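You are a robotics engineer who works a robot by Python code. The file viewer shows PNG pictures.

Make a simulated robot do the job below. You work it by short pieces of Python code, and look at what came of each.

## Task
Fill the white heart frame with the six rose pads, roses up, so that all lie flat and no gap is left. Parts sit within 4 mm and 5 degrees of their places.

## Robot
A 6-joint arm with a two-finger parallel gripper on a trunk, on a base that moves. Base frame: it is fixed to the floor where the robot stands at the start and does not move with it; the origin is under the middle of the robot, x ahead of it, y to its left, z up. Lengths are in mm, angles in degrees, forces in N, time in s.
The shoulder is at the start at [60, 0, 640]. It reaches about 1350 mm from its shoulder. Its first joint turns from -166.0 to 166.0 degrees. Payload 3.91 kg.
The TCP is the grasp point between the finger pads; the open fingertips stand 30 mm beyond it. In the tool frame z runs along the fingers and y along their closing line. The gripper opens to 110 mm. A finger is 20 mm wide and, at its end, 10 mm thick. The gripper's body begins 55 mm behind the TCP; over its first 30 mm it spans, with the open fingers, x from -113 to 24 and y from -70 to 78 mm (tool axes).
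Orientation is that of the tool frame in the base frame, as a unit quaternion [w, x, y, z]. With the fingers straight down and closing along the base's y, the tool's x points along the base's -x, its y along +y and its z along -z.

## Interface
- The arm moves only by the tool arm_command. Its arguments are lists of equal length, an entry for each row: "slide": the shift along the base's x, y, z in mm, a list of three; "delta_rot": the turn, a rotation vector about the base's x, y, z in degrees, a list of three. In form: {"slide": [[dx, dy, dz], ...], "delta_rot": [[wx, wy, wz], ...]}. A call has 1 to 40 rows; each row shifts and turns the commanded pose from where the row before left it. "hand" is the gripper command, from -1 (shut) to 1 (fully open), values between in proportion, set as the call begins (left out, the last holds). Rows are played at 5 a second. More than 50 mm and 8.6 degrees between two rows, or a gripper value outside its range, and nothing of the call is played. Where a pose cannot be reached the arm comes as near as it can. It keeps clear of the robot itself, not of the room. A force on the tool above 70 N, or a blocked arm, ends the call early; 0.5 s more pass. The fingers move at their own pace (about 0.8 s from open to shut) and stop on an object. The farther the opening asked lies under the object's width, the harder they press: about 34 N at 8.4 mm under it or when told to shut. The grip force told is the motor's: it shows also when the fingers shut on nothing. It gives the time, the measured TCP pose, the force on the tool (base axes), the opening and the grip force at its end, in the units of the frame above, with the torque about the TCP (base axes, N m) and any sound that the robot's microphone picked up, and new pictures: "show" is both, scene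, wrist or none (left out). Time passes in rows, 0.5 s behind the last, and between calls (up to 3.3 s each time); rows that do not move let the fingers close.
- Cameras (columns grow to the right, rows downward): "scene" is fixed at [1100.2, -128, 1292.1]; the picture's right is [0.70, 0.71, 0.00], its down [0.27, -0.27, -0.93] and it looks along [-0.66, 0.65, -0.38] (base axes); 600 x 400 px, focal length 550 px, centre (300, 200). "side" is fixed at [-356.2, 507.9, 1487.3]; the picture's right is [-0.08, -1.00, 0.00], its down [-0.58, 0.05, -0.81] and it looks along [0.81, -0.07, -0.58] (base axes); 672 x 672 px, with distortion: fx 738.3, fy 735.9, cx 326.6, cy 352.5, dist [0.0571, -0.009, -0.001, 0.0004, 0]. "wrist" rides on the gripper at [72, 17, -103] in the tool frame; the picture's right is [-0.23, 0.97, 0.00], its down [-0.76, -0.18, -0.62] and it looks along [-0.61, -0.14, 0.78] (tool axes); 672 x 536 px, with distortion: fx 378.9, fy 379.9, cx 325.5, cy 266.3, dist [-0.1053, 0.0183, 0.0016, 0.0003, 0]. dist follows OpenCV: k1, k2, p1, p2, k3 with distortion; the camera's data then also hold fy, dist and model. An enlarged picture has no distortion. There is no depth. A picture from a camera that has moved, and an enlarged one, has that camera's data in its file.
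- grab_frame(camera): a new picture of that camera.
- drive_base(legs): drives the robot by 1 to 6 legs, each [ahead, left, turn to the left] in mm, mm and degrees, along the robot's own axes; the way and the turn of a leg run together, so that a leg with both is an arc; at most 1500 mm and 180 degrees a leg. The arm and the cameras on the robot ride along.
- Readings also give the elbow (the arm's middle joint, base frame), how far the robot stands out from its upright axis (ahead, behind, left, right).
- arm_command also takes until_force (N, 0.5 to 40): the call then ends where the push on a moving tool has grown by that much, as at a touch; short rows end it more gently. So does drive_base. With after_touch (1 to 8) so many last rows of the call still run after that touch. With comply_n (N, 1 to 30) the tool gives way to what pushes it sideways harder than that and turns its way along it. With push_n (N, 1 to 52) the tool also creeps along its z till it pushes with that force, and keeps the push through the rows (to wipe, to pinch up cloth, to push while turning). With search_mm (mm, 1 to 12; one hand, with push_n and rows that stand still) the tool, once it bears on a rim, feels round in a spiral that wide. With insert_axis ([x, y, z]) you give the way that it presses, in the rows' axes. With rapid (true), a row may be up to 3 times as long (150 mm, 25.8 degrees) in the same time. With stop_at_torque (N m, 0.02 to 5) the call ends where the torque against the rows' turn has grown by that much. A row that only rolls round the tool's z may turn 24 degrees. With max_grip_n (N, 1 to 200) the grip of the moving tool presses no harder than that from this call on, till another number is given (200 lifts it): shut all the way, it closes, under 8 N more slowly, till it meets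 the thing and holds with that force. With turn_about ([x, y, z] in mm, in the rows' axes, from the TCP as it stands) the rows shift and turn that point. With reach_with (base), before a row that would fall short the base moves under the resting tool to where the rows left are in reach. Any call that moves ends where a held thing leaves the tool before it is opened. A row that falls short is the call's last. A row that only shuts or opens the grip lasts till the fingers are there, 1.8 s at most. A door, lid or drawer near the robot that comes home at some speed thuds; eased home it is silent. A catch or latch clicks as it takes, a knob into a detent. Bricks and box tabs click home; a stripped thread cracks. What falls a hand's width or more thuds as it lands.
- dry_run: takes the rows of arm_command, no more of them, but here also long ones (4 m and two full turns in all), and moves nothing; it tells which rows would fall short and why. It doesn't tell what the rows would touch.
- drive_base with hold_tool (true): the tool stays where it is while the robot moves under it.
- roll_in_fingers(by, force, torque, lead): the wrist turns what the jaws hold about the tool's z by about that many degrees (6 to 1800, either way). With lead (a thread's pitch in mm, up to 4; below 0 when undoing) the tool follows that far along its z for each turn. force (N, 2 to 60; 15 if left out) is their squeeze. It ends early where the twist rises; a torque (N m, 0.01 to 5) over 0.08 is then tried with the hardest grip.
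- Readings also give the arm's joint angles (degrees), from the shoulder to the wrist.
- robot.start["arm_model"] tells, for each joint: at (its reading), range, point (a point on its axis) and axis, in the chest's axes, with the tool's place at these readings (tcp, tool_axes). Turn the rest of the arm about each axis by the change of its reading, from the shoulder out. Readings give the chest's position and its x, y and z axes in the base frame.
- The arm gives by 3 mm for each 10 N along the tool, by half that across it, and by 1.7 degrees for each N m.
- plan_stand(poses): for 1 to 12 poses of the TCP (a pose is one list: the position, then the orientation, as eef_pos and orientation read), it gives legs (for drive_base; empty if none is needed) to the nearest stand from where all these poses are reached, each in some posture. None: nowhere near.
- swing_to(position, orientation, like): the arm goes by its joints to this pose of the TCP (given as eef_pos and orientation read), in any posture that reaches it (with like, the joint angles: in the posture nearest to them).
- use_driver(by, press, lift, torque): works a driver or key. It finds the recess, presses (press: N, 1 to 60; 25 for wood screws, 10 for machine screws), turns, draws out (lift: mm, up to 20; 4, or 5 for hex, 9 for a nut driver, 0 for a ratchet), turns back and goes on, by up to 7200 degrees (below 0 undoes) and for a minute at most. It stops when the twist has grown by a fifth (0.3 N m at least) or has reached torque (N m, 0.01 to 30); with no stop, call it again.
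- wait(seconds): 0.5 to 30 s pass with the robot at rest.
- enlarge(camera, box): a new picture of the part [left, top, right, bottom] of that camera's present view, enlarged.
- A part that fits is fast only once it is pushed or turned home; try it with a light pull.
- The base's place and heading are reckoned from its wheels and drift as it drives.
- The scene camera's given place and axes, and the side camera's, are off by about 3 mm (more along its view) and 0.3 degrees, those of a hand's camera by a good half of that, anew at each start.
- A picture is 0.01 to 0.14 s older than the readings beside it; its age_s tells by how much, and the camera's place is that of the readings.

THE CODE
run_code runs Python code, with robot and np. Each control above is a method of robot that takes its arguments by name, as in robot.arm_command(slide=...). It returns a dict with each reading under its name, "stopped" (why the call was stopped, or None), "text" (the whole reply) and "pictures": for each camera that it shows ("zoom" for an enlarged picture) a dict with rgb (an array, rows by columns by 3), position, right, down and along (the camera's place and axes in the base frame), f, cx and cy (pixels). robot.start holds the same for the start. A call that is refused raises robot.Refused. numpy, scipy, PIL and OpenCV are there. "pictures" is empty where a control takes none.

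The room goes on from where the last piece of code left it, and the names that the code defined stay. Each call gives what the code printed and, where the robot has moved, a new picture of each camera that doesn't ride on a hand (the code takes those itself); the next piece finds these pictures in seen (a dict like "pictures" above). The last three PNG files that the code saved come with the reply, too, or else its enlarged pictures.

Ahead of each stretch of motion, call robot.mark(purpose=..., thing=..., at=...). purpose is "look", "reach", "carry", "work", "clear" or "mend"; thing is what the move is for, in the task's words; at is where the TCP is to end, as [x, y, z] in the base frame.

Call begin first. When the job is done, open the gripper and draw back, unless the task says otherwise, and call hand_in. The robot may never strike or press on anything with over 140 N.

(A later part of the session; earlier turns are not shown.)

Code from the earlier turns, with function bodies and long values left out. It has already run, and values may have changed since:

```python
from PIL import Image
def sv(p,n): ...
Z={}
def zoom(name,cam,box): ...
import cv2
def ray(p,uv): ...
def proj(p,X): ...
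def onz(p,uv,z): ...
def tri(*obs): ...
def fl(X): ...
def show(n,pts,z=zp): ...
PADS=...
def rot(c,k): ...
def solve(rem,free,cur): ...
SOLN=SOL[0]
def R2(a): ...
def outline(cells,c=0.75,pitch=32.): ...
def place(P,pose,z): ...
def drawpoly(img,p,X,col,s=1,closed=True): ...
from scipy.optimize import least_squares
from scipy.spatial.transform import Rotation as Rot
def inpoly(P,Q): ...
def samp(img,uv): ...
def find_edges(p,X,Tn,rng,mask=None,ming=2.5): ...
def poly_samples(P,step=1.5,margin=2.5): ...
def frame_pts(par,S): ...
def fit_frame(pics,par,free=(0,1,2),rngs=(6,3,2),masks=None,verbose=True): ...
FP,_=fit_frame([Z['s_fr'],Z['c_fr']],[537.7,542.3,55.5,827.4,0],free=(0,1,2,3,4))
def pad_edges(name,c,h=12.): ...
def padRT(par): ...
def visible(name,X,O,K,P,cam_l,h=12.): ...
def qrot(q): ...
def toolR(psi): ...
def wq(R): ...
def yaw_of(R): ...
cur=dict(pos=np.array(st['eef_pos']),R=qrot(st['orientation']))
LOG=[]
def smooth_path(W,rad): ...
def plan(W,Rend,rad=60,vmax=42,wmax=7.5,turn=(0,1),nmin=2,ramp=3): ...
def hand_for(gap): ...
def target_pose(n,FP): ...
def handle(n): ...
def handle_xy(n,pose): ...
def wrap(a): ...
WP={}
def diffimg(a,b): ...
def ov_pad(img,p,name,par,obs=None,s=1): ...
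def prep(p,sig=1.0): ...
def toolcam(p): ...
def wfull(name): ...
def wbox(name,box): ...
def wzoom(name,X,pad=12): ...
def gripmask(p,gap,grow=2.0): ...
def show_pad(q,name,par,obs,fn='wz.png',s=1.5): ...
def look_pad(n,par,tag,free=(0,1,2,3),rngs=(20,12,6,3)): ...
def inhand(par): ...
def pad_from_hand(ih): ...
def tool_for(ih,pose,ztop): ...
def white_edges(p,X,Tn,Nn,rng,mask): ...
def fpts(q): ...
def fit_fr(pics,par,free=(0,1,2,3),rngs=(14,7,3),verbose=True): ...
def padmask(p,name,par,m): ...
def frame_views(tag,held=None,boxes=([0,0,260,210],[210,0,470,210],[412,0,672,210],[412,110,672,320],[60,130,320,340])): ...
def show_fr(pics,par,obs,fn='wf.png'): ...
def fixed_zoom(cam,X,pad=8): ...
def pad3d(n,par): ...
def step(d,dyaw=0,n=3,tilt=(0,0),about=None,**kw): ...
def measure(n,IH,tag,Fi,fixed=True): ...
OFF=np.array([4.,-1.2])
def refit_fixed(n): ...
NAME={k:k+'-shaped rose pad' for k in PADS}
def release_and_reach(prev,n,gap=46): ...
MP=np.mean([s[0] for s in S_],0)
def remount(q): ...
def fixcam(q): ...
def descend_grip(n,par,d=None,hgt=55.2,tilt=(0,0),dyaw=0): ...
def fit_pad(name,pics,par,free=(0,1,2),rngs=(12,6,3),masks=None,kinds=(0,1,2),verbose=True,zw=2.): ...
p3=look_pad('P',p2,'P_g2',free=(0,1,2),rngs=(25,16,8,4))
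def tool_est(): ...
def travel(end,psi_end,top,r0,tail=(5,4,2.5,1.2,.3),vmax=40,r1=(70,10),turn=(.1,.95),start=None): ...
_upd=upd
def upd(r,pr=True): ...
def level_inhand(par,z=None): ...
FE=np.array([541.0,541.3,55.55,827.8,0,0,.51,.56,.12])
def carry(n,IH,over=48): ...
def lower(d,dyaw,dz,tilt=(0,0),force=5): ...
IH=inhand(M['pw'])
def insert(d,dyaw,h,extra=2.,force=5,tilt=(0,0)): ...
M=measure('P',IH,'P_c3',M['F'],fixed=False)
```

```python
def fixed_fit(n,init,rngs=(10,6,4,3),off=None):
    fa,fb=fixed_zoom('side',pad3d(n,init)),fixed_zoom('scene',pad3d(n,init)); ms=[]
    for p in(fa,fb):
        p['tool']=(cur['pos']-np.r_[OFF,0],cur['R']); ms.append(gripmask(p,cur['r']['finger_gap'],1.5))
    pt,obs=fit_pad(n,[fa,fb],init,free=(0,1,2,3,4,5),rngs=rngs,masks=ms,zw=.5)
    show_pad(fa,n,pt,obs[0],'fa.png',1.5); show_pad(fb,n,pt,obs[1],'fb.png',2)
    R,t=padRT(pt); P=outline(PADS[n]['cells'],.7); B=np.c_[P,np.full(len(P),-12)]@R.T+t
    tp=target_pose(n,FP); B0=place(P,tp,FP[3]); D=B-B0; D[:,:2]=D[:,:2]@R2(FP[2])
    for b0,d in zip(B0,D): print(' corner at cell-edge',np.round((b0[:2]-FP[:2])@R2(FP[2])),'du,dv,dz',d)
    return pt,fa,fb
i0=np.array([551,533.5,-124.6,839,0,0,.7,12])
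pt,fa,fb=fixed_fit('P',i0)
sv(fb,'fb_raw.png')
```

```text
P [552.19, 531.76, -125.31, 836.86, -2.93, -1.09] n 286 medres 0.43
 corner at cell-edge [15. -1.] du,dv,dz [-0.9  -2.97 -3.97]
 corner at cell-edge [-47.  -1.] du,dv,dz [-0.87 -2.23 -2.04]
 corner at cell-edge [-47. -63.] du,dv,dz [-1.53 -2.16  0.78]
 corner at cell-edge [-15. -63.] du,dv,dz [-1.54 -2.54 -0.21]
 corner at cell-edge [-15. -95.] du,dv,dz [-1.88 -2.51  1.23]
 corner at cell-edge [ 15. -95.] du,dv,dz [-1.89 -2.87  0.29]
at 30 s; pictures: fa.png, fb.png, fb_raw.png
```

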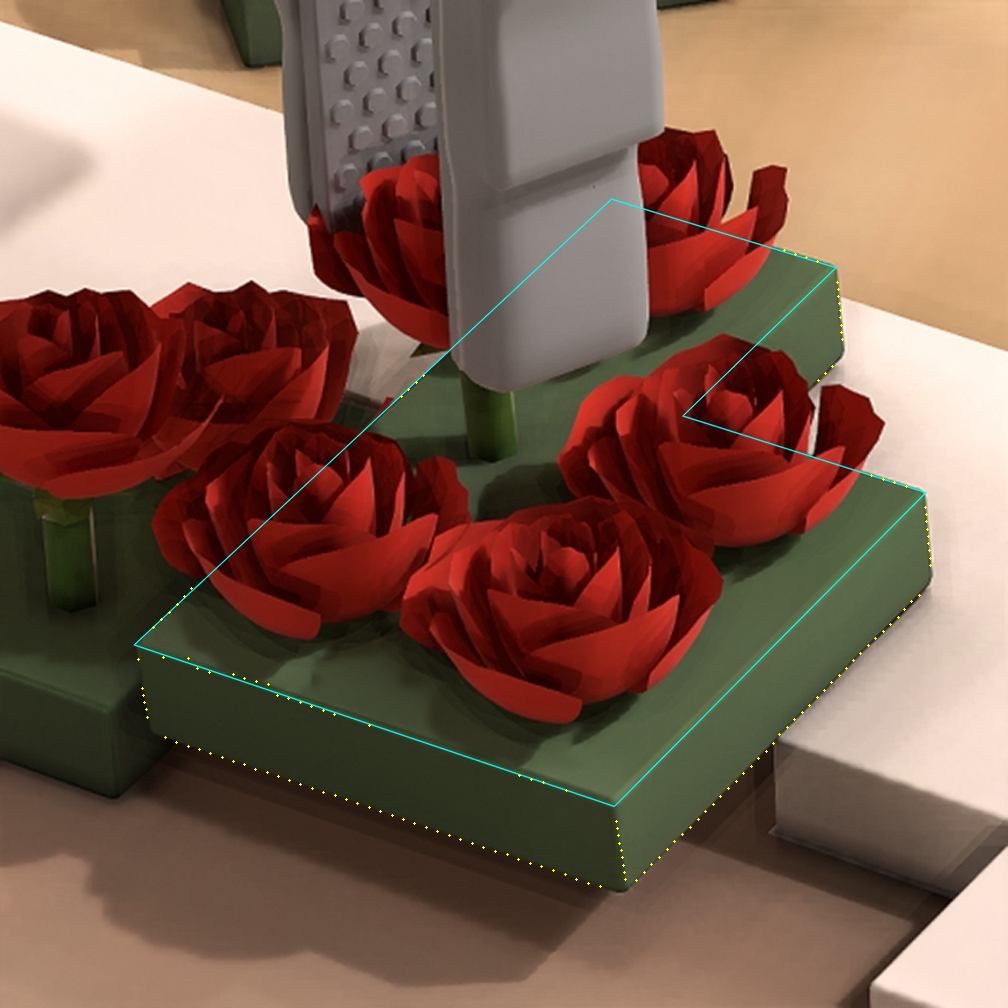

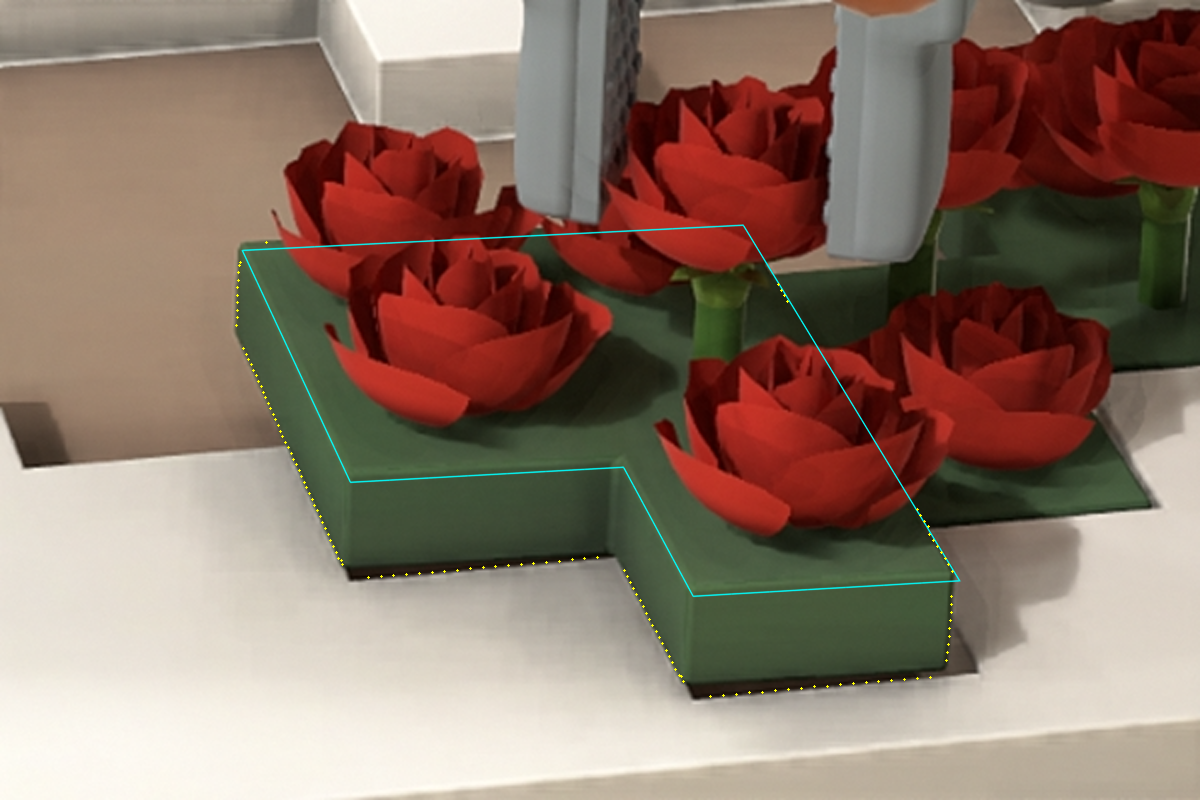

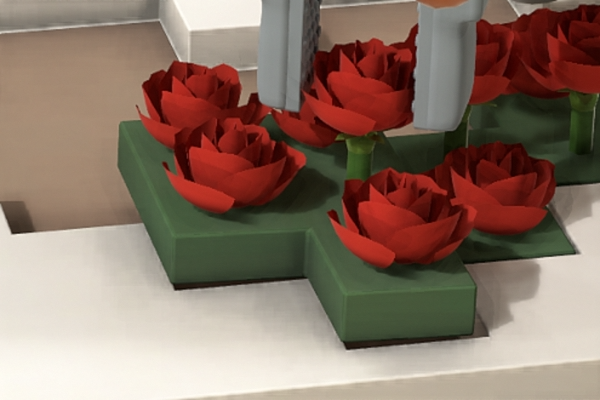

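```python
def prep(p,sig=1.0):
    if '_f2' not in p:
        im=cv2.GaussianBlur(p['rgb'].astype(np.float32),(0,0),sig); r,g,b=[im[...,i] for i in range(3)]
        ch=(g-r)/(g+r+8); li=np.log(im.sum(2)+25); gr=np.clip((ch-.02)/.08,0,1)
        gr=cv2.erode(gr,np.ones((5,5),np.uint8))
        p['_f2']=(np.dstack([np.clip(ch,-.02,.3)*260]).astype(np.float32)[...,0],li.astype(np.float32),gr)
        p['_red']=cv2.dilate(((r>1.9*g+4)&(r>25)).astype(np.uint8),np.ones((9,9),np.uint8))
    return p['_f2']
def find_edges(p,X,Tn,rng,mask=None,ming=2.0):
    ch,li,gr=prep(p); uv=proj(p,X); t=proj(p,X+0.3*Tn)-uv; t/=np.linalg.norm(t,axis=1)[:,None]; n=np.c_[-t[:,1],t[:,0]]
    s=np.arange(-rng-1,rng+1.01,.5); G=uv[:,None,:]+s[None,:,None]*n[:,None,:]
    f=lambda img: sum(samp(img,G+k*t[:,None,:]) for k in(-2,-1,0,1,2))/5
    a_,b_,w=f(ch),f(li),f(gr)
    g=np.hypot(a_[:,2:]-a_[:,:-2],45*(b_[:,2:]-b_[:,:-2])*w[:,1:-1]); ss=s[1:-1]
    k=np.argmax(g*(1-.3*(ss/rng)**2),1); ok=(k>0)&(k<len(ss)-1); k=np.clip(k,1,len(ss)-2); I=np.arange(len(X))
    a,b,c=g[I,k-1],g[I,k],g[I,k+1]; den=a-2*b+c; off=np.clip(np.where(den<-1e-6,.5*(a-c)/np.minimum(den,-1e-6),0),-1,1)
    m=uv+(ss[k]+.5*off)[:,None]*n; H,W=ch.shape
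    ok&=(b>ming)&(m[:,0]>4)&(m[:,0]<W-5)&(m[:,1]>4)&(m[:,1]<H-5)
    ok&=samp(p['_red'],m[:,None,:])[:,0]==0; ok&=samp(p['_red'],uv[:,None,:])[:,0]==0
    if mask is not None: ok&=samp(mask,m[:,None,:])[:,0]==0
    return m,n,ok
pt,fa,fb=fixed_fit('P',np.array([551.5,532.5,-125.2,837.3,-2.5,-1,.7,12]))
for uv in[(350,579),(694,698),(978,672)]:
    X=onz(fb,((uv[0]+.5)/2-.5,(uv[1]+.5)/2-.5),FP[3]); print('rim scene',(X[:2]-FP[:2])@R2(FP[2]))
for uv in[(775,742),(868,987)]:
    X=onz(fa,((uv[0]+.5)/1.5-.5,(uv[1]+.5)/1.5-.5),FP[3]); print('rim side',(X[:2]-FP[:2])@R2(FP[2]))
def corner_pts(n,uvs,cam,sc):
    return [(cam,np.array(l,float),(np.array(uv)+.5)/sc-.5) for l,uv in uvs]
obsP=corner_pts('P',[((-47.3,-63.3,-12),(345,566)),((-15.3,-95.3,-12),(688,682)),((15.3,-95.3,-12),(947,667)),((-47.3,-.7,0),(240,242)),((-47.3,-63.3,0),(349,470)),((-15.3,-95.3,0),(692,590)),((15.3,-95.3,0),(952,578))],fb,2)+corner_pts('P',[((-47.3,-.7,-12),(626,890)),((-47.3,-63.3,-12),(932,582)),((-15.3,-95.3,-12),(844,352)),((15.3,-.7,0),(135,642)),((-47.3,-.7,0),(614,803)),((-47.3,-63.3,0),(926,493)),((-15.3,-95.3,0),(837,267))],fa,1.5)
Rf=Rot.from_euler('z',FP[2],degrees=True); hc=np.array([0,-48,0.])
def fw(v,l): return Rf.apply(Rot.from_rotvec(v[3:],degrees=True).apply(l-hc)+hc+v[:3])+[FP[0],FP[1],FP[3]]
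r=least_squares(lambda v:np.concatenate([proj(c,fw(v,l))[0]-uv for c,l,uv in obsP]),[0,0,10,0,0,0]); print('handle du,dv,dz, turn about u,v,z',r.x,np.abs(r.fun).max())
```

```text
P [551.57, 531.82, -125.24, 837.79, -2.51, -0.91] n 359 medres 0.55
 corner at cell-edge [15. -1.] du,dv,dz [-1.16 -2.32 -2.87]
 corner at cell-edge [-47.  -1.] du,dv,dz [-1.14 -1.66 -1.2 ]
 corner at cell-edge [-47. -63.] du,dv,dz [-1.73 -1.61  1.19]
 corner at cell-edge [-15. -63.] du,dv,dz [-1.75 -1.95  0.34]
 corner at cell-edge [-15. -95.] du,dv,dz [-2.05 -1.93  1.57]
 corner at cell-edge [ 15. -95.] du,dv,dz [-2.06 -2.25  0.75]
rim scene [-48.75 -65.8 ]
rim scene [-17.3  -97.46]
rim scene [ 14.89 -97.62]
rim side [-51.19 -30.89]
rim side [-82.97   1.32]
handle du,dv,dz, turn about u,v,z [-2.35 -2.   10.63 -3.    1.69 -0.95] 4.7151440455021145
at 30 s; pictures: fa.png, fb.png
```

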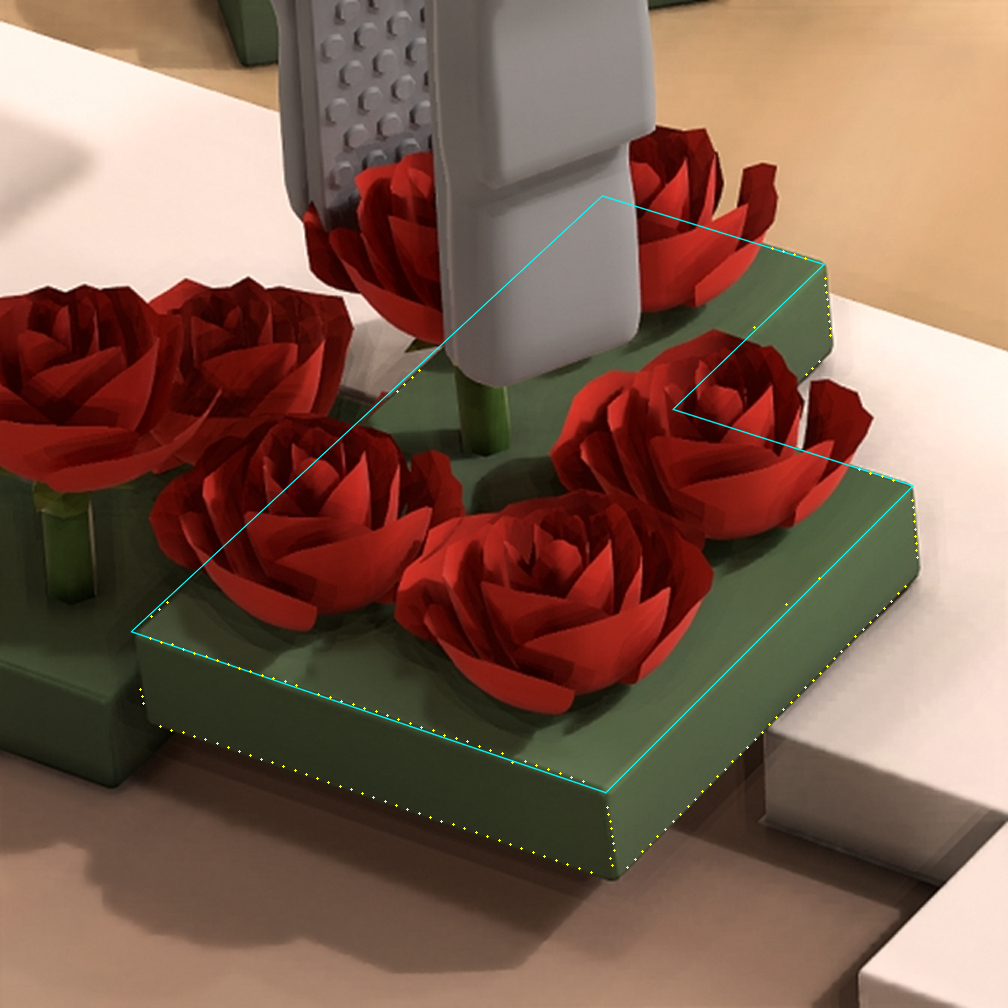

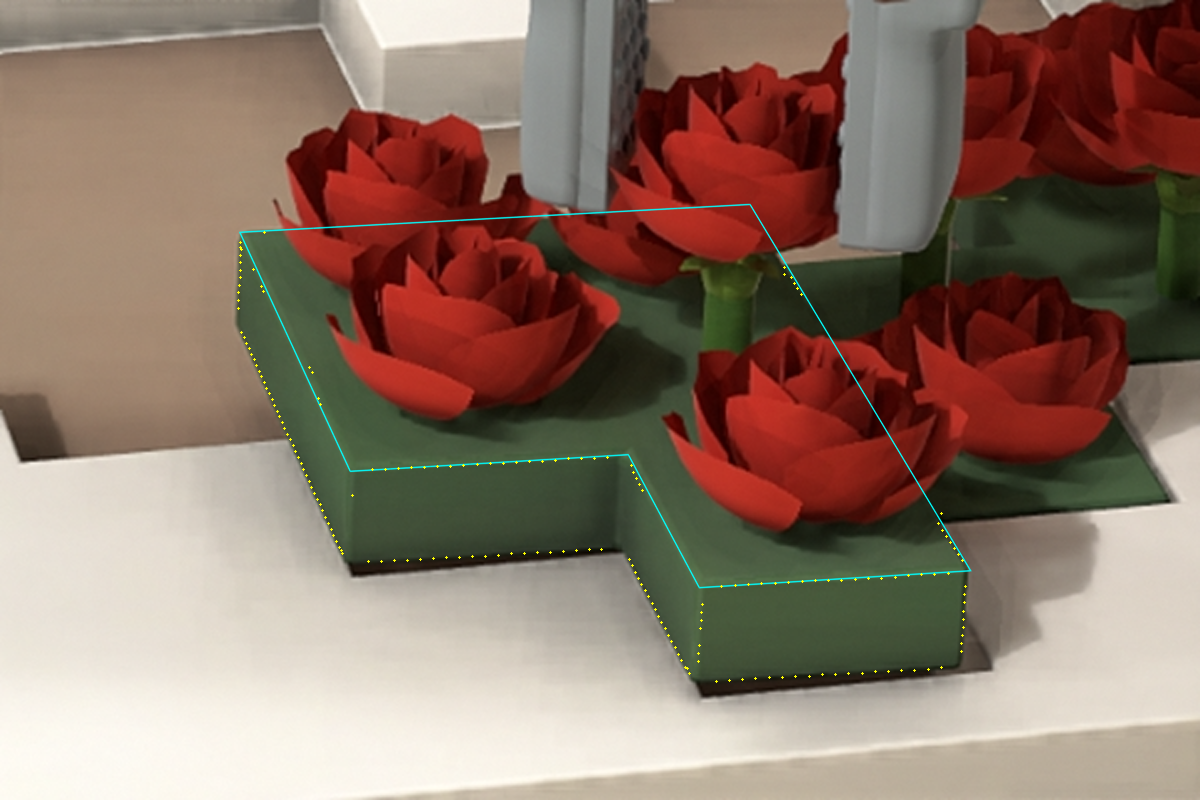

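```python
robot.mark(purpose='mend',thing=NAME['P'],at=[581,514,882])
w=np.array([.35,.4,.25,0,0]); 
upd(robot.arm_command(slide=np.round(np.c_[w*.4,w*0.0,np.array([.6,.3,.1,0,0])*2.6],3).tolist(),delta_rot=np.round(np.c_[w*2.2,w*.9,w*.35],3).tolist(),hand=-1,max_grip_n=28))
pt,fa,fb=fixed_fit('P',np.array([550.7,533.8,-124.7,841.2,-.2,0,.7,12]))
```

```text
t 31.5 pos [579.6, 515.0, 896.5] yaw -61.08 lean [-0.9, 1.86] F [-0.8, -0.6, 0.0] tq [-0.02, 0.0, 0.01] gap 24.6 grip 27.0 stopped None
    ['mean force: [0.09, -0.39, -0.81]', 'joint angles: [-43.7, 12.1, 0.0, 93.1, 2.4, 73.2, 104.1]', "joints allow a turn about the tool's z of: [60.0, -270.0]"]
P [550.04, 534.34, -125.29, 841.37, -0.24, 0.09] n 372 medres 0.64
 corner at cell-edge [15. -1.] du,dv,dz [0.34 0.81 1.61]
 corner at cell-edge [-47.  -1.] du,dv,dz [0.34 1.5  1.87]
 corner at cell-edge [-47. -63.] du,dv,dz [-0.34  1.5   1.94]
 corner at cell-edge [-15. -63.] du,dv,dz [-0.34  1.15  1.81]
 corner at cell-edge [-15. -95.] du,dv,dz [-0.69  1.15  1.84]
 corner at cell-edge [ 15. -95.] du,dv,dz [-0.7   0.82  1.71]
at 32 s; pictures: scene, side, fa.png, fb.png
```

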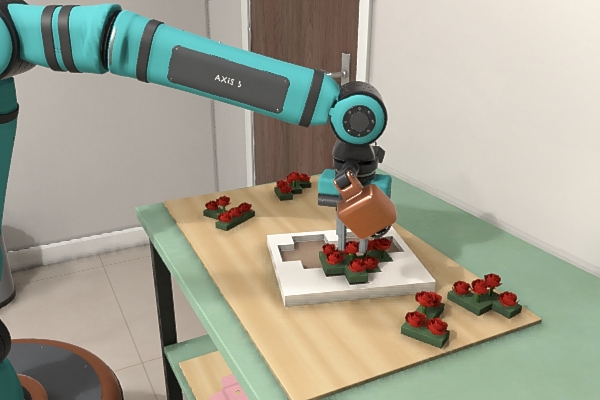

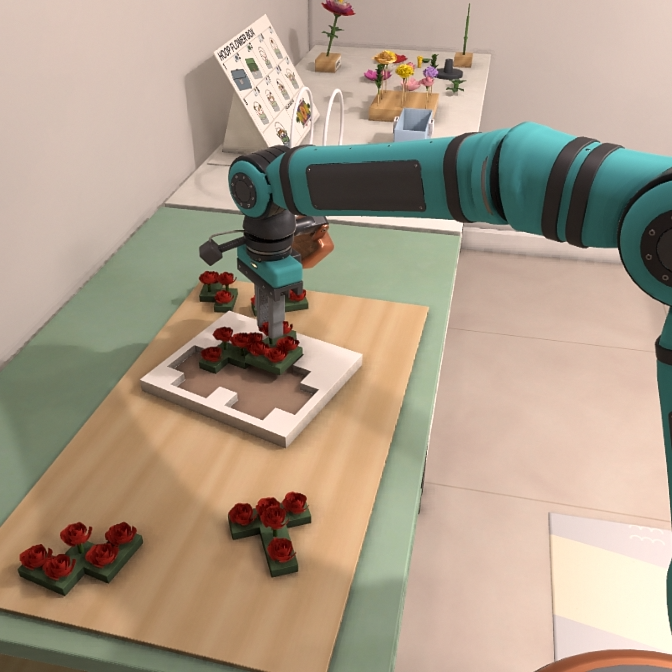

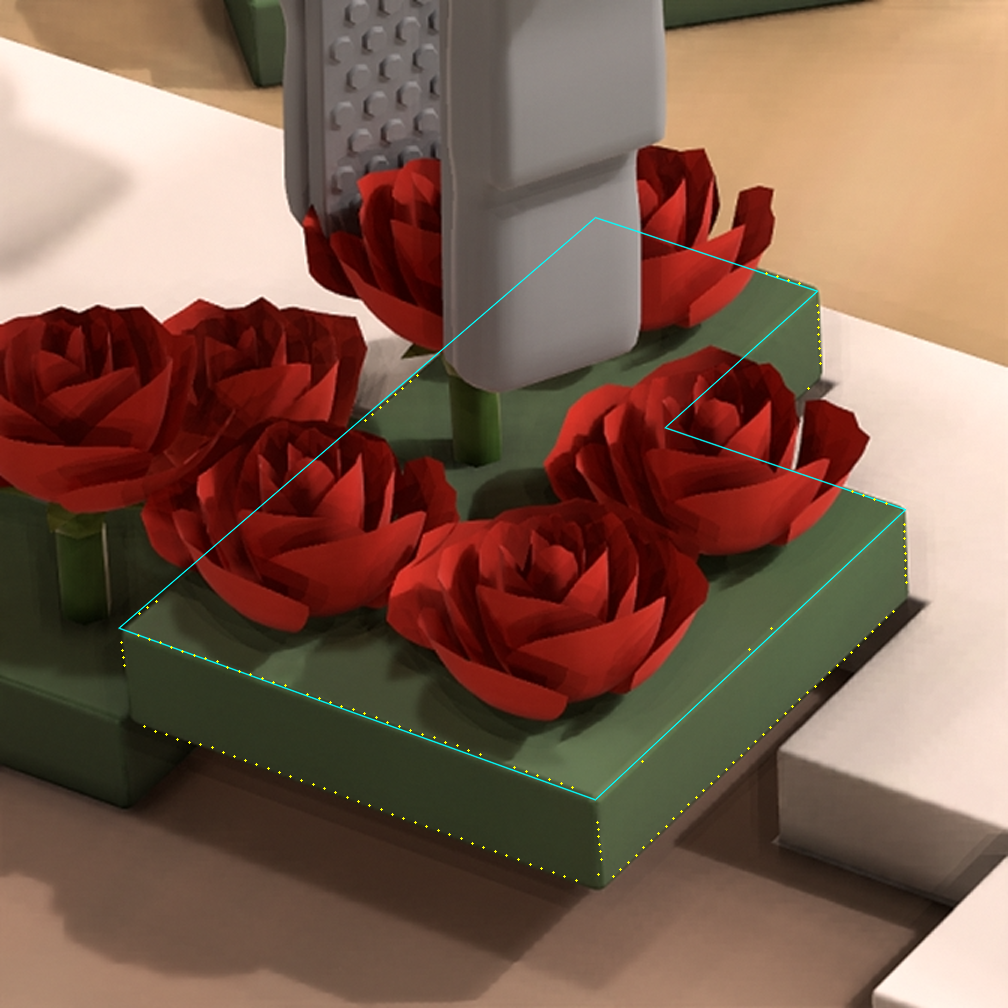

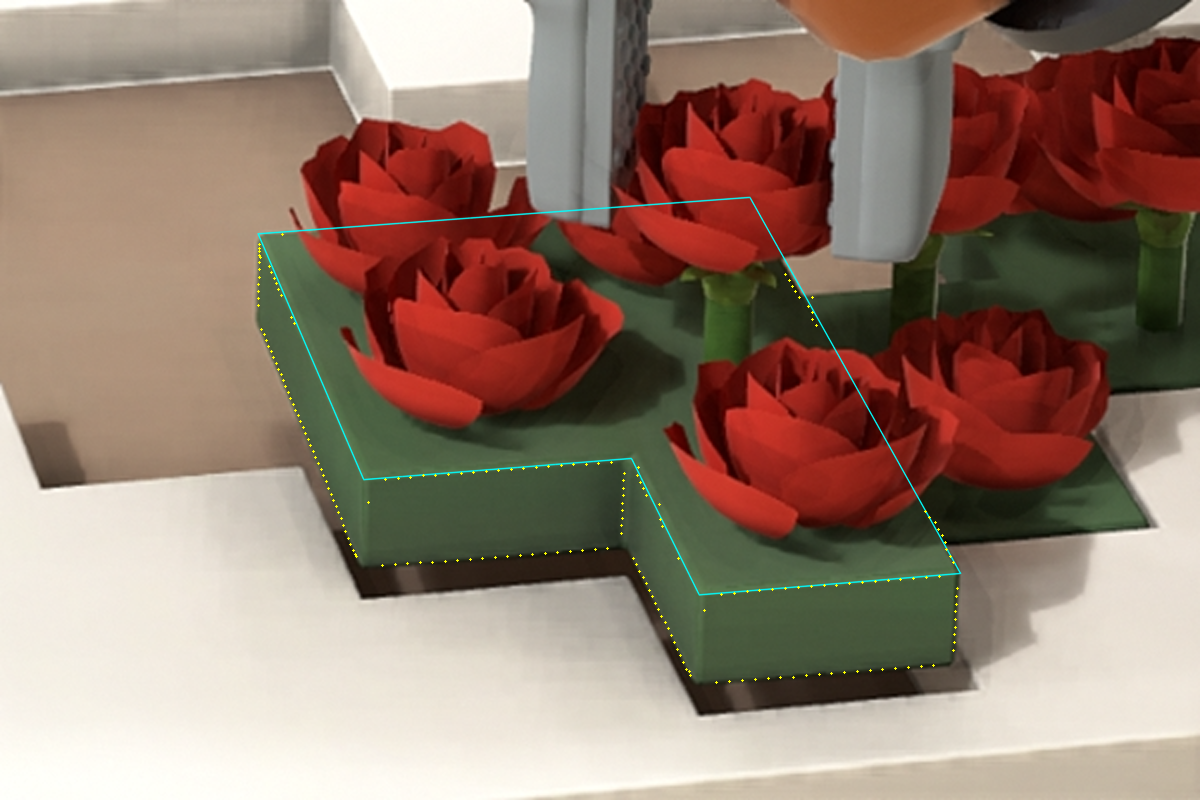

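```python
def to_frame(p,F):
    R,t=padRT(F[:6]); q=dict(p); q['position']=(p['position']-t)@R
    for k in('right','down','along'): q[k]=np.array(p[k])@R
    return q
FC={}
for cam,k in(('side','s_fr'),('scene','c_fr')):
    p=Z[k]; prep(p); p['fmask']=p['_red']
    F=np.array([FP[0],FP[1],FP[2],FP[3],0,0,.51,.56,.12])
    F,obs=fit_fr([p],F,free=(0,1,2,3),rngs=(4,3)); F2_,_=fit_fr([p],F,free=(0,1,2,3,6,7,8),rngs=(3,2)); F3_,_=fit_fr([p],F2_,free=(0,1,2,3,4,5,6,7,8),rngs=(3,2)); FC[cam]=F3_
UVR=R2(FE[2])
def nominal(n): k,h,_=SOLN[n]; return np.array([32.*h[0],32.*h[1]-80,90.*k,0,0,0,.7,12])
def from_frame(par,F):
    R,t=padRT(F[:6]); X=R@np.array([par[0],par[1],par[3]])+t; return np.array([X[0],X[1],par[2]+F[2],X[2],0,0,.7,12])
def joint(n,tag,init,Fi,rngs=(12,7,4,3),held=True,cams=('wrist','side','scene'),free=(0,1,2,3,4,5)):
    """init: pad pose in frame coordinates"""
    wfull(tag+'_full'); pw=from_frame(init,Fi)
    pics=frame_views(tag,(n,pw)); F,obs=fit_fr(pics,Fi,rngs=(20,10,4,3),verbose=False); F,obs=fit_fr(pics,F,free=(0,1,2,3,4,5),rngs=(3,)); show_fr(pics,F,obs)
    if callable(held): init=held(F)
    views=[];ms=[]
    q=wzoom(tag,pad3d(n,from_frame(init,F)),8); ms.append(gripmask(q,cur['r']['finger_gap'])); views.append(to_frame(q,F))
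    for cam in('side','scene'):
        p=fixed_zoom(cam,pad3d(n,from_frame(init,FC[cam]))); p['tool']=(cur['pos']+np.r_[FC[cam][:2]-F[:2],0],cur['R']); ms.append(gripmask(p,cur['r']['finger_gap'],1.5)); views.append(to_frame(p,FC[cam]))
    use=[i for i,c in enumerate(('wrist','side','scene')) if c in cams]
    par,_=fit_pad(n,[views[i] for i in use],init,free=(0,1,2,3),rngs=rngs[:2],masks=[ms[i] for i in use],zw=.5,verbose=False)
    par,obs=fit_pad(n,[views[i] for i in use],par,free=free,rngs=rngs[2:],masks=[ms[i] for i in use],zw=.5)
    ims=[]
    for i,o in zip(use,obs):
        img=views[i]['rgb'].copy(); ov_pad(img,views[i],n,par,o); ims.append(cv2.resize(img,(int(img.shape[1]*560/img.shape[0]),560)))
    Image.fromarray(np.hstack(ims)).save('j.png')
    return dict(report(n,par),F=F,views=views,ms=ms)
def report(n,par):
    nom=nominal(n); R,t=padRT(par); Rn,tn=padRT(nom); P=outline(PADS[n]['cells'],.7); L=np.c_[P,np.full(len(P),-12)]
    B0=L@Rn.T+tn; D=L@R.T+t-B0; h=np.r_[handle(n),-12]; dh=(R@h+t)-(Rn@h+tn); yaw=wrap(par[2]-nom[2])
    print(n,'handle du,dv',dh[:2],'bottom over rim %.2f'%(dh[2]-12),'yaw %.2f'%yaw,'tilt',par[4:6],' corners du %.2f..%.2f dv %.2f..%.2f z %.2f..%.2f'%(D[:,0].min(),D[:,0].max(),D[:,1].min(),D[:,1].max(),D[:,2].min()-12,D[:,2].max()-12))
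    return dict(par=par,d=dh[:2],h=dh[2]-12,yaw=yaw,tilt=par[4:6])
i0=nominal('P'); i0[:4]+=[0.2,1,-.5,13.8]
J=joint('P','P_c4',i0,M['F'])
for c in([0],[1,2]):
    report('P',fit_pad('P',[J['views'][i] for i in c],J['par'],free=(0,1,2) if c==[0] else (0,1,2,3),rngs=(4,3),masks=[J['ms'][i] for i in c],verbose=False)[0])
```

```text
frame [539.24, 542.9, 55.29, 826.49, 0.0, 0.0, 0.51, 0.56, 0.12] n 820 medres 0.22
frame [539.74, 542.96, 55.29, 826.09, 0.0, 0.0, 0.53, 0.91, -0.1] n 820 medres 0.12
frame [539.14, 542.94, 55.34, 826.52, 0.08, 0.12, 0.56, 0.83, 0.13] n 820 medres 0.05
frame [537.11, 542.96, 55.47, 827.3, 0.0, 0.0, 0.51, 0.56, 0.12] n 820 medres 0.28
frame [536.15, 544.0, 55.44, 826.64, 0.0, 0.0, 0.6, 0.64, 1.32] n 820 medres 0.17
frame [536.81, 543.34, 55.59, 827.1, -0.06, 0.25, 0.56, 0.73, 0.61] n 820 medres 0.07
frame [540.19, 542.25, 55.66, 828.03, 0.19, -0.04, 0.51, 0.56, 0.12] n 305 medres 0.27
P [0.03, -15.13, 179.29, 13.7, -0.35, 0.22] n 473 medres 0.67
P handle du,dv [-0.41  0.8 ] bottom over rim 1.90 yaw -0.71 tilt [-0.35  0.22]  corners du -1.00..0.18 dv 0.60..1.39 z 1.55..2.26
P handle du,dv [-0.33  0.8 ] bottom over rim 1.90 yaw -0.76 tilt [-0.35  0.22]  corners du -0.96..0.30 dv 0.59..1.43 z 1.55..2.26
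P handle du,dv [-0.4   0.77] bottom over rim 1.89 yaw -0.70 tilt [-0.35  0.22]  corners du -0.98..0.18 dv 0.58..1.35 z 1.54..2.24
at 32 s; pictures: none, as the robot has not moved
```

```python
def uv2xy(d): return UVR@np.array(d,float)
def nudge(duv,dyaw,dz,tilt_uv=(0,0),n=4,force=3.5,piv=67.):
    d=uv2xy(duv); tl=uv2xy(tilt_uv); d=d-np.cross(np.r_[np.radians(tl),0],[0,0,-piv])[:2]
    wx=np.r_[.6,.4,np.zeros(n-2)]; wz=np.r_[.1,np.full(n-1,.9/(n-1))]
    upd(robot.arm_command(slide=np.round(np.c_[wx*d[0],wx*d[1],-wz*dz],3).tolist(),delta_rot=np.round(np.c_[wx*tl[0],wx*tl[1],wx*dyaw],3).tolist(),until_force=force))
nudge([.5,-.2],.7,1.0)
i0=J['par'].copy(); i0[:4]+=[0.1,-.2,.7,-1]
J=joint('P','P_c5',i0,J['F'])
```

```text
t 32.5 pos [581.7, 514.5, 896.3] yaw -60.67 lean [-0.96, 1.76] F [0.0, 0.0, -0.3] tq [-0.03, 0.0, 0.01] gap 24.6 grip 26.7 stopped None
    ['joint angles: [-43.6, 12.2, 0.0, 93.0, 2.4, 73.2, 103.5]', "joints allow a turn about the tool's z of: [60.0, -270.0]"]
frame [541.07, 541.82, 55.6, 828.35, 0.15, -0.03, 0.51, 0.56, 0.12] n 306 medres 0.26
P [0.17, -16.17, 179.75, 13.13, -0.42, 0.28] n 472 medres 0.67
P handle du,dv [-0.03 -0.25] bottom over rim 1.37 yaw -0.25 tilt [-0.42  0.28]  corners du -0.24..0.18 dv -0.32..-0.05 z 0.95..1.80
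at 33 s; pictures: scene, side
```

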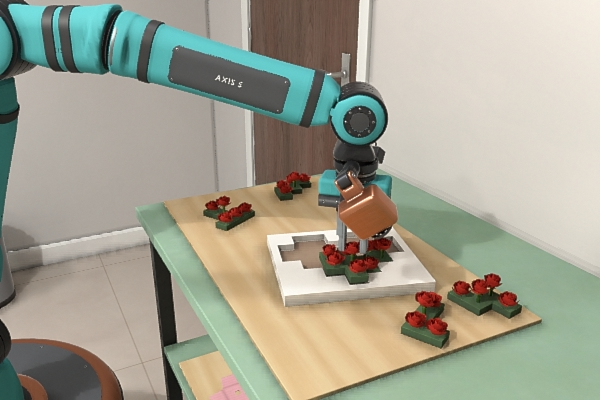

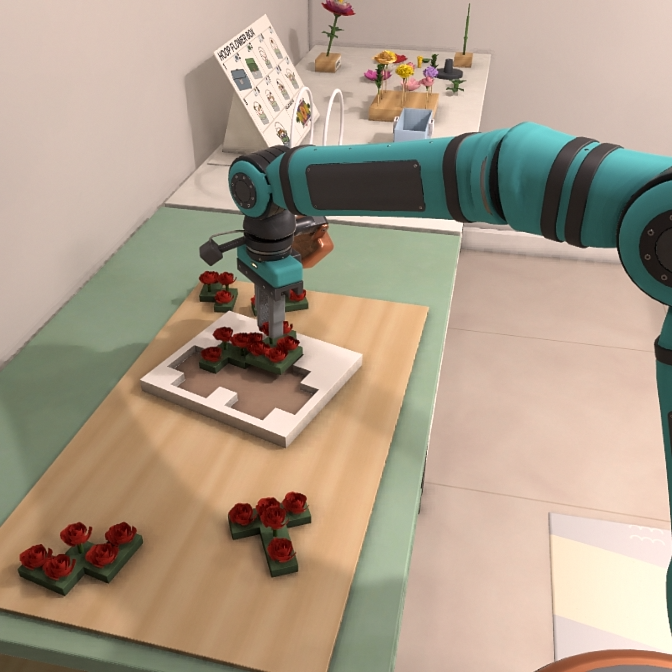

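```python
def enter(duv,dyaw,h,back=(0,0),force=4,extra=1.8):
    d=uv2xy(duv); b=uv2xy(back); tot=h+12.2+extra
    zs=[.2,.6,.9,1.1,1.4]; 
    while sum(zs)<h+2.5: zs.append(1.4)
    rest=tot-sum(zs); k=int(np.ceil(rest/3.)); sl=[[0,0,-z] for z in zs]+[[b[0]/k,b[1]/k,-rest/k]]*k
    sl[0][:2]=d*.7; sl[1][:2]=d*.3
    dr=[[0,0,dyaw]]+[[0,0,0]]*(len(sl)-1); z0=cur['pos'][2]
    upd(robot.arm_command(slide=np.round(np.array(sl,float),3).tolist(),delta_rot=np.round(dr,3).tolist(),until_force=force))
    print('went down %.1f of the %.1f to the floor'%(z0-cur['pos'][2],h+12.2)); return z0-cur['pos'][2]
dz=enter([.15,.55],.15,J['h'],back=(0,-.3))
i0=J['par'].copy(); i0[3]=max(i0[3]-dz,-.3)
J=joint('P','P_c6',i0,J['F'])
```

```text
t 34.2 pos [580.6, 512.8, 895.0] yaw -60.00 lean [-0.87, 1.69] F [0.0, 0.5, 0.3] tq [0.0, -0.01, 0.02] gap 24.6 grip 26.2 stopped stopped in row 6: the force on the tool changed by as much as was asked; the commanded pose now lies on the row's line, as far along as the tool got
    ['joint angles: [-43.6, 12.3, 0.0, 93.1, 2.4, 73.2, 103.0]', "joints allow a turn about the tool's z of: [60.0, -270.0]", "stopped in row 6: the force on the tool changed by as much as was asked; the commanded pose now lies on the row's line, as far along as the tool got"]
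went down 1.3 of the 13.6 to the floor
frame [539.73, 540.63, 55.79, 828.16, 0.18, -0.19, 0.51, 0.56, 0.12] n 305 medres 0.25
P [-0.59, -17.02, 180.1, 11.76, -0.63, 0.59] n 457 medres 0.62
P handle du,dv [-0.66 -1.15] bottom over rim 0.11 yaw 0.10 tilt [-0.63  0.59]  corners du -0.74..-0.57 dv -1.23..-1.12 z -0.56..0.79
at 34 s; pictures: scene, side
```

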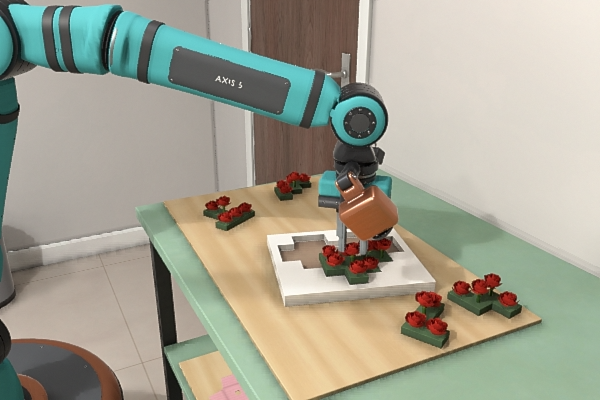

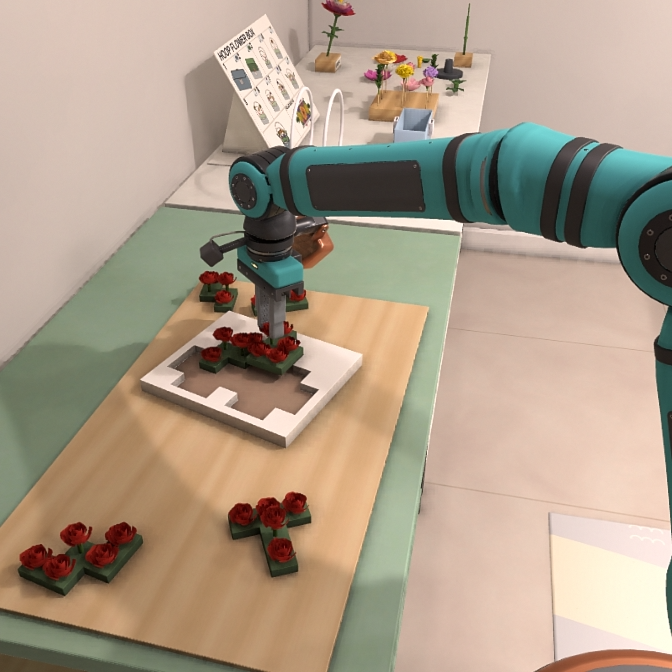

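```python
def f2w(cam,X): R,t=padRT(FC[cam][:6]); return np.atleast_2d(X)@R.T+t
a=fixed_zoom('scene',f2w('scene',[[-55,-70,0],[25,-102,0],[-20,-102,0],[50,-66,0],[-50,-30,14]]),4); sv(a,'a.png')
b=fixed_zoom('side',f2w('side',[[-52,-70,0],[-52,-25,0],[-20,-100,12],[-20,-100,0]]),6); sv(b,'b.png')
sv(WP['P_c6'],'c.png')
for l in LOG[-8:]: print(l['time_s'],l['eef_pos'],l['orientation'],l['joint angles'],l['force'],l['wrist_torque'])
```

```text
20.5 [320.7, 712.2, 873.4] [0.0, -0.213, 0.977, 0.003] [-70.0, 15.2, 0.0, 91.2, 0.1, 72.3, 45.4] [0.2, -0.2, -1.2] [-0.03, -0.02, 0.0]
21.6 [320.1, 715.6, 875.1] [0.001, -0.213, 0.977, -0.003] [-70.3, 15.6, 0.0, 90.7, -0.3, 73.0, 45.7] [-0.6, 0.3, -0.4] [0.0, 0.0, 0.0]
26.4 [582.1, 513.3, 942.7] [0.002, 0.508, 0.861, -0.004] [-44.2, 11.7, 0.0, 88.8, 0.0, 78.9, 105.2] [-0.4, -0.6, 0.1] [-0.04, -0.01, -0.05]
28.9 [579.7, 515.2, 900.4] [0.002, 0.508, 0.861, -0.004] [-44.4, 12.5, 0.0, 92.2, 0.0, 74.8, 105.5] [0.3, -0.5, 0.2] [0.05, -0.01, 0.01]
30.5 [581.0, 514.0, 894.8] [0.003, 0.508, 0.861, -0.004] [-44.3, 12.5, 0.0, 92.9, 0.0, 74.0, 105.4] [2.9, 0.6, 0.4] [0.03, -0.07, 0.01]
31.5 [579.6, 515.0, 896.5] [-0.015, 0.508, 0.861, 0.01] [-43.7, 12.1, 0.0, 93.1, 2.4, 73.2, 104.1] [-0.8, -0.6, 0.0] [-0.02, 0.0, 0.01]
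32.5 [581.7, 514.5, 896.3] [-0.015, 0.505, 0.863, 0.009] [-43.6, 12.2, 0.0, 93.0, 2.4, 73.2, 103.5] [0.0, 0.0, -0.3] [-0.03, 0.0, 0.01]
34.2 [580.6, 512.8, 895.0] [-0.014, 0.5, 0.866, 0.009] [-43.6, 12.3, 0.0, 93.1, 2.4, 73.2, 103.0] [0.0, 0.5, 0.3] [0.0, -0.01, 0.02]
at 34 s; pictures: a.png, b.png, c.png
```

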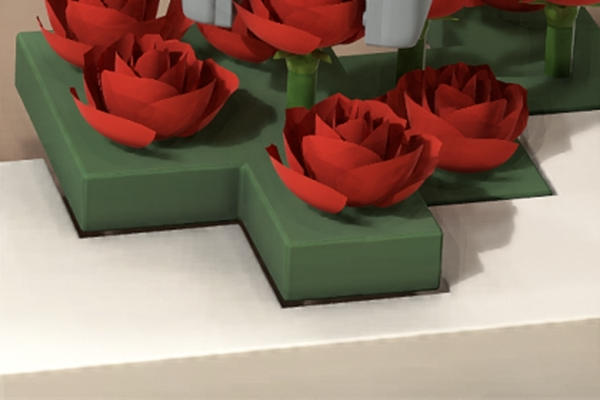

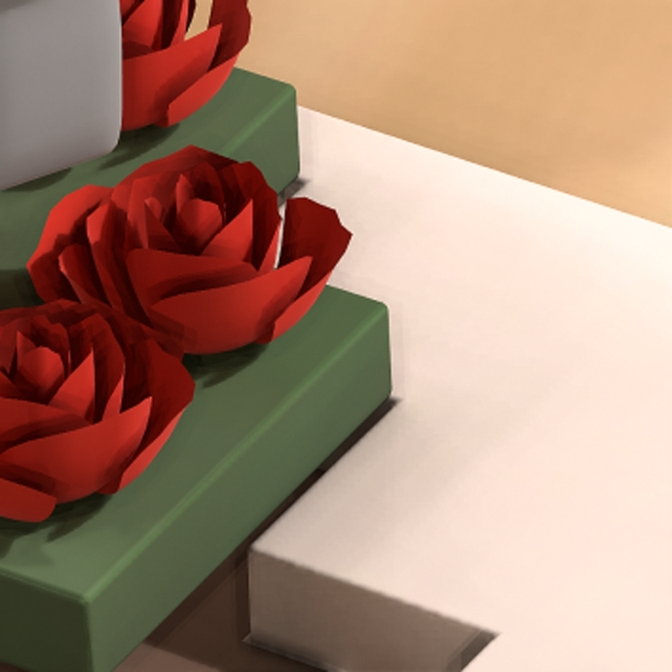

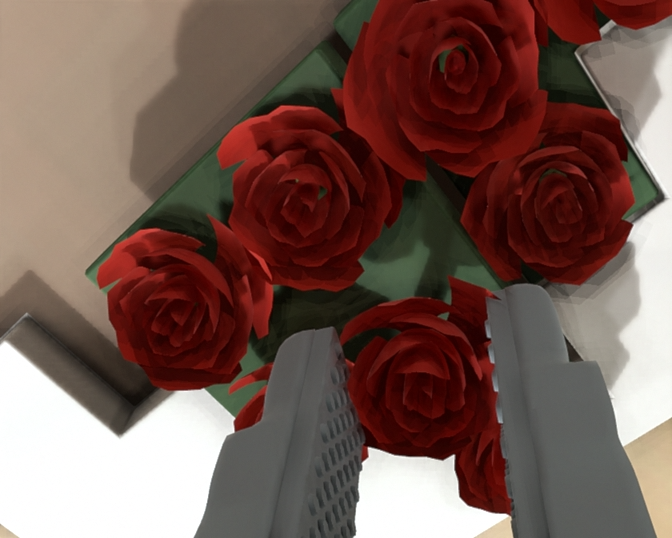

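```python
def enter(duv,dyaw,h,back=(0,0),force=4,extra=1.8,hold=1):
    d=uv2xy(duv); b=uv2xy(back); tot=h+12.2+extra
    zs=[0,.2,.6,.9,1.2]
    while sum(zs)<h+3: zs.append(1.5)
    rest=tot-sum(zs); k=int(np.ceil(rest/3.)); sl=[[0,0,-z] for z in zs]+[[b[0]/k,b[1]/k,-rest/k] for _ in range(k)]
    sl[0][:2]=d*.7; sl[1][:2]=d*.3
    dr=[[0,0,dyaw]]+[[0,0,0]]*(len(sl)-1); z0=cur['pos'][2]
    upd(robot.arm_command(slide=np.round(np.array(sl,float),3).tolist(),delta_rot=np.round(dr,3).tolist(),until_force=force))
    print('went down %.1f of the %.1f to the floor'%(z0-cur['pos'][2],h+12.2)); return z0-cur['pos'][2]
dz=enter([1.0,2.0],0,J['h'],back=(0.2,-1.2))
i0=J['par'].copy(); i0[3]=max(i0[3]-dz,-.3); i0[:2]+=[.7,1.2]
J=joint('P','P_c7',i0,J['F'])
```

```text
t 37.0 pos [580.6, 515.2, 882.8] yaw -60.00 lean [-0.87, 1.69] F [0.9, -0.1, 0.8] tq [0.03, 0.02, -0.01] gap 24.6 grip 26.3 stopped stopped in row 10: the force on the tool changed by as much as was asked; the commanded pose now lies on the row's line, as far along as the tool got
    ['joint angles: [-43.7, 12.6, 0.0, 94.0, 2.4, 72.0, 103.1]', "joints allow a turn about the tool's z of: [60.0, -270.0]", "stopped in row 10: the force on the tool changed by as much as was asked; the commanded pose now lies on the row's line, as far along as the tool got"]
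went down 12.2 of the 12.3 to the floor
frame [540.75, 540.98, 55.75, 828.26, 0.15, -0.16, 0.51, 0.56, 0.12] n 261 medres 0.29
P [1.27, -14.58, 179.62, 0.01, 0.28, -0.32] n 388 medres 0.51
P handle du,dv [1.13 1.48] bottom over rim -12.14 yaw -0.38 tilt [ 0.28 -0.32]  corners du 0.81..1.44 dv 1.37..1.79 z -12.49..-11.82
at 37 s; pictures: scene, side
```

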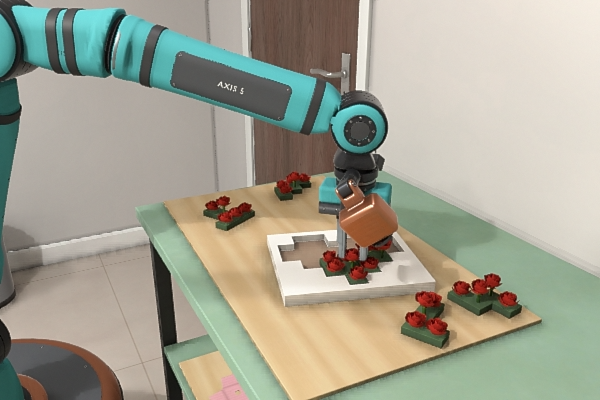

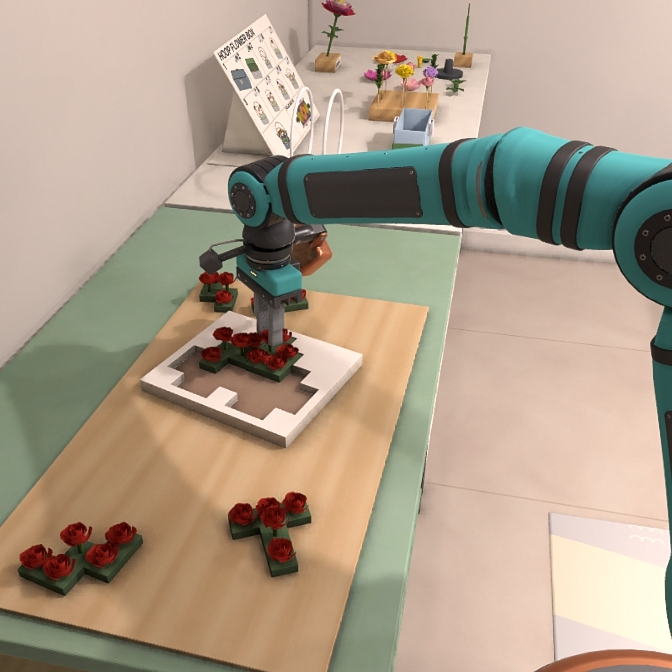

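```python
robot.mark(purpose='carry',thing=NAME['P'],at=[582.3,513.8,882.8])
d=uv2xy([-.3,-2.0]); w=np.array([.35,.35,.3,0])
upd(robot.arm_command(slide=np.round(np.c_[w*d[0],w*d[1],w*0],3).tolist(),delta_rot=[[0,0,0]]*4,until_force=5))
i0=J['par'].copy(); i0[:2]+=[-.3,-2]
J=joint('P','P_c8',i0,J['F'])
refit_fixed('S');
```

```text
t 38.0 pos [582.0, 515.5, 882.8] yaw -60.00 lean [-1.03, 1.65] F [-0.3, 0.8, -0.2] tq [-0.02, -0.01, 0.04] gap 24.6 grip 25.7 stopped None
    ['joint angles: [-43.6, 12.6, 0.0, 93.8, 2.4, 72.2, 103.0]', "joints allow a turn about the tool's z of: [60.0, -270.0]"]
frame [540.59, 542.02, 55.79, 827.79, 0.14, -0.06, 0.51, 0.56, 0.12] n 257 medres 0.25
P [1.71, -16.21, 179.62, 0.27, 0.59, -0.48] n 386 medres 0.47
P handle du,dv [ 1.6  -0.09] bottom over rim -12.06 yaw -0.38 tilt [ 0.59 -0.48]  corners du 1.29..1.92 dv -0.19..0.23 z -12.68..-11.44
S [741.94, 593.6, -8.46, 818.5, 0.0, 0.0] n 443 medres 1.05
at 38 s; pictures: scene, side, fa.png, fb.png
```

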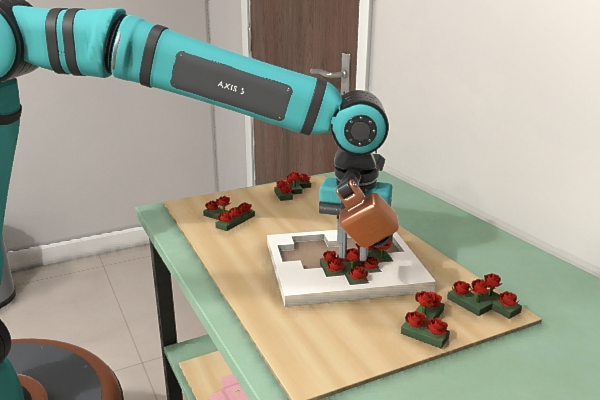

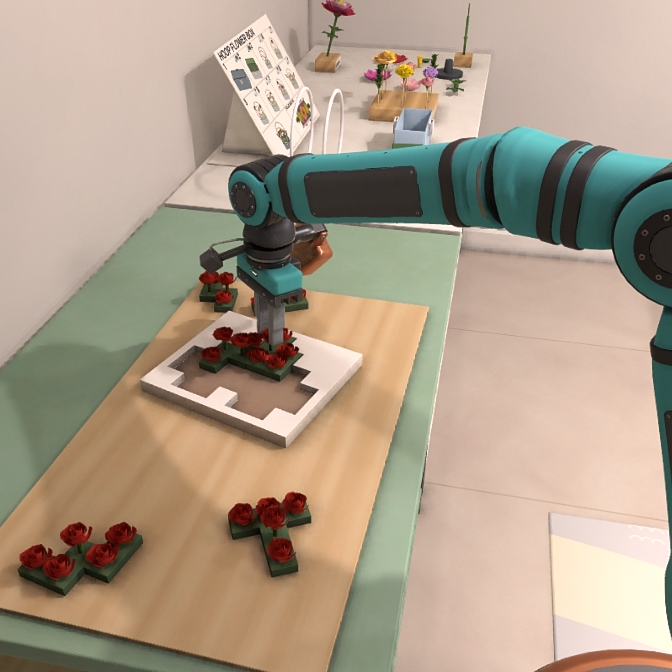

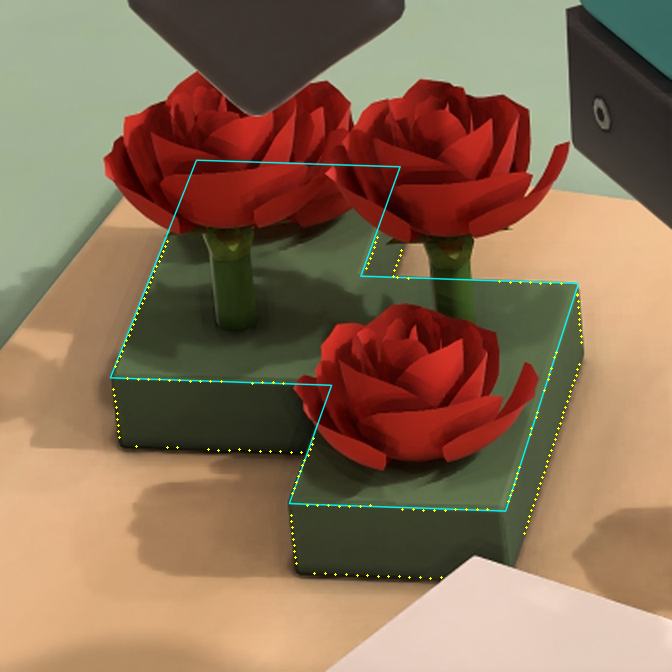

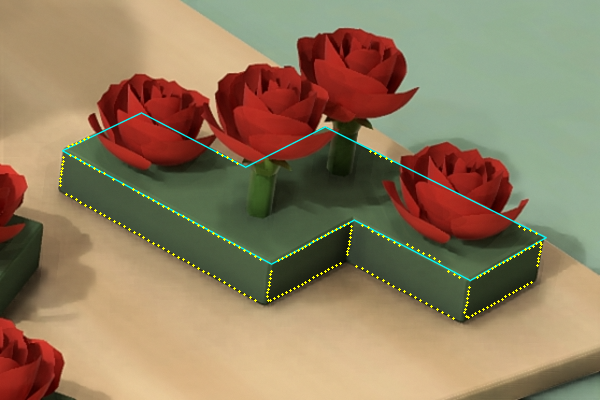

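```python
def refit_FC(update=True):
    for cam,box in(('side',[130,290,375,460]),('scene',[255,205,450,320])):
        p=robot.enlarge(camera=cam,box=box)['pictures']['zoom']; ch,li,gr=prep(p)
        p['tool']=(cur['pos']-np.r_[OFF,0],cur['R'])
        p['fmask']=p['_red']|cv2.dilate((gr>.5).astype(np.uint8),np.ones((5,5),np.uint8))*0|gripmask(p,cur['r']['finger_gap'],3)
        F,obs=fit_fr([p],FC[cam],free=(0,1,2),rngs=(6,3,2),verbose=False); print(cam,'frame shift since start',F[:3]-FC0[cam][:3],'n',obs[0][3].sum())
        if update: FC[cam]=F
FC0={k:v.copy() for k,v in FC.items()}
refit_FC()
```

```text
side frame shift since start [-0.01 -0.04 -0.  ] n 659
scene frame shift since start [ 0.04 -0.08 -0.01] n 647
at 38 s; pictures: 198_zoom.png, 199_zoom.png
```

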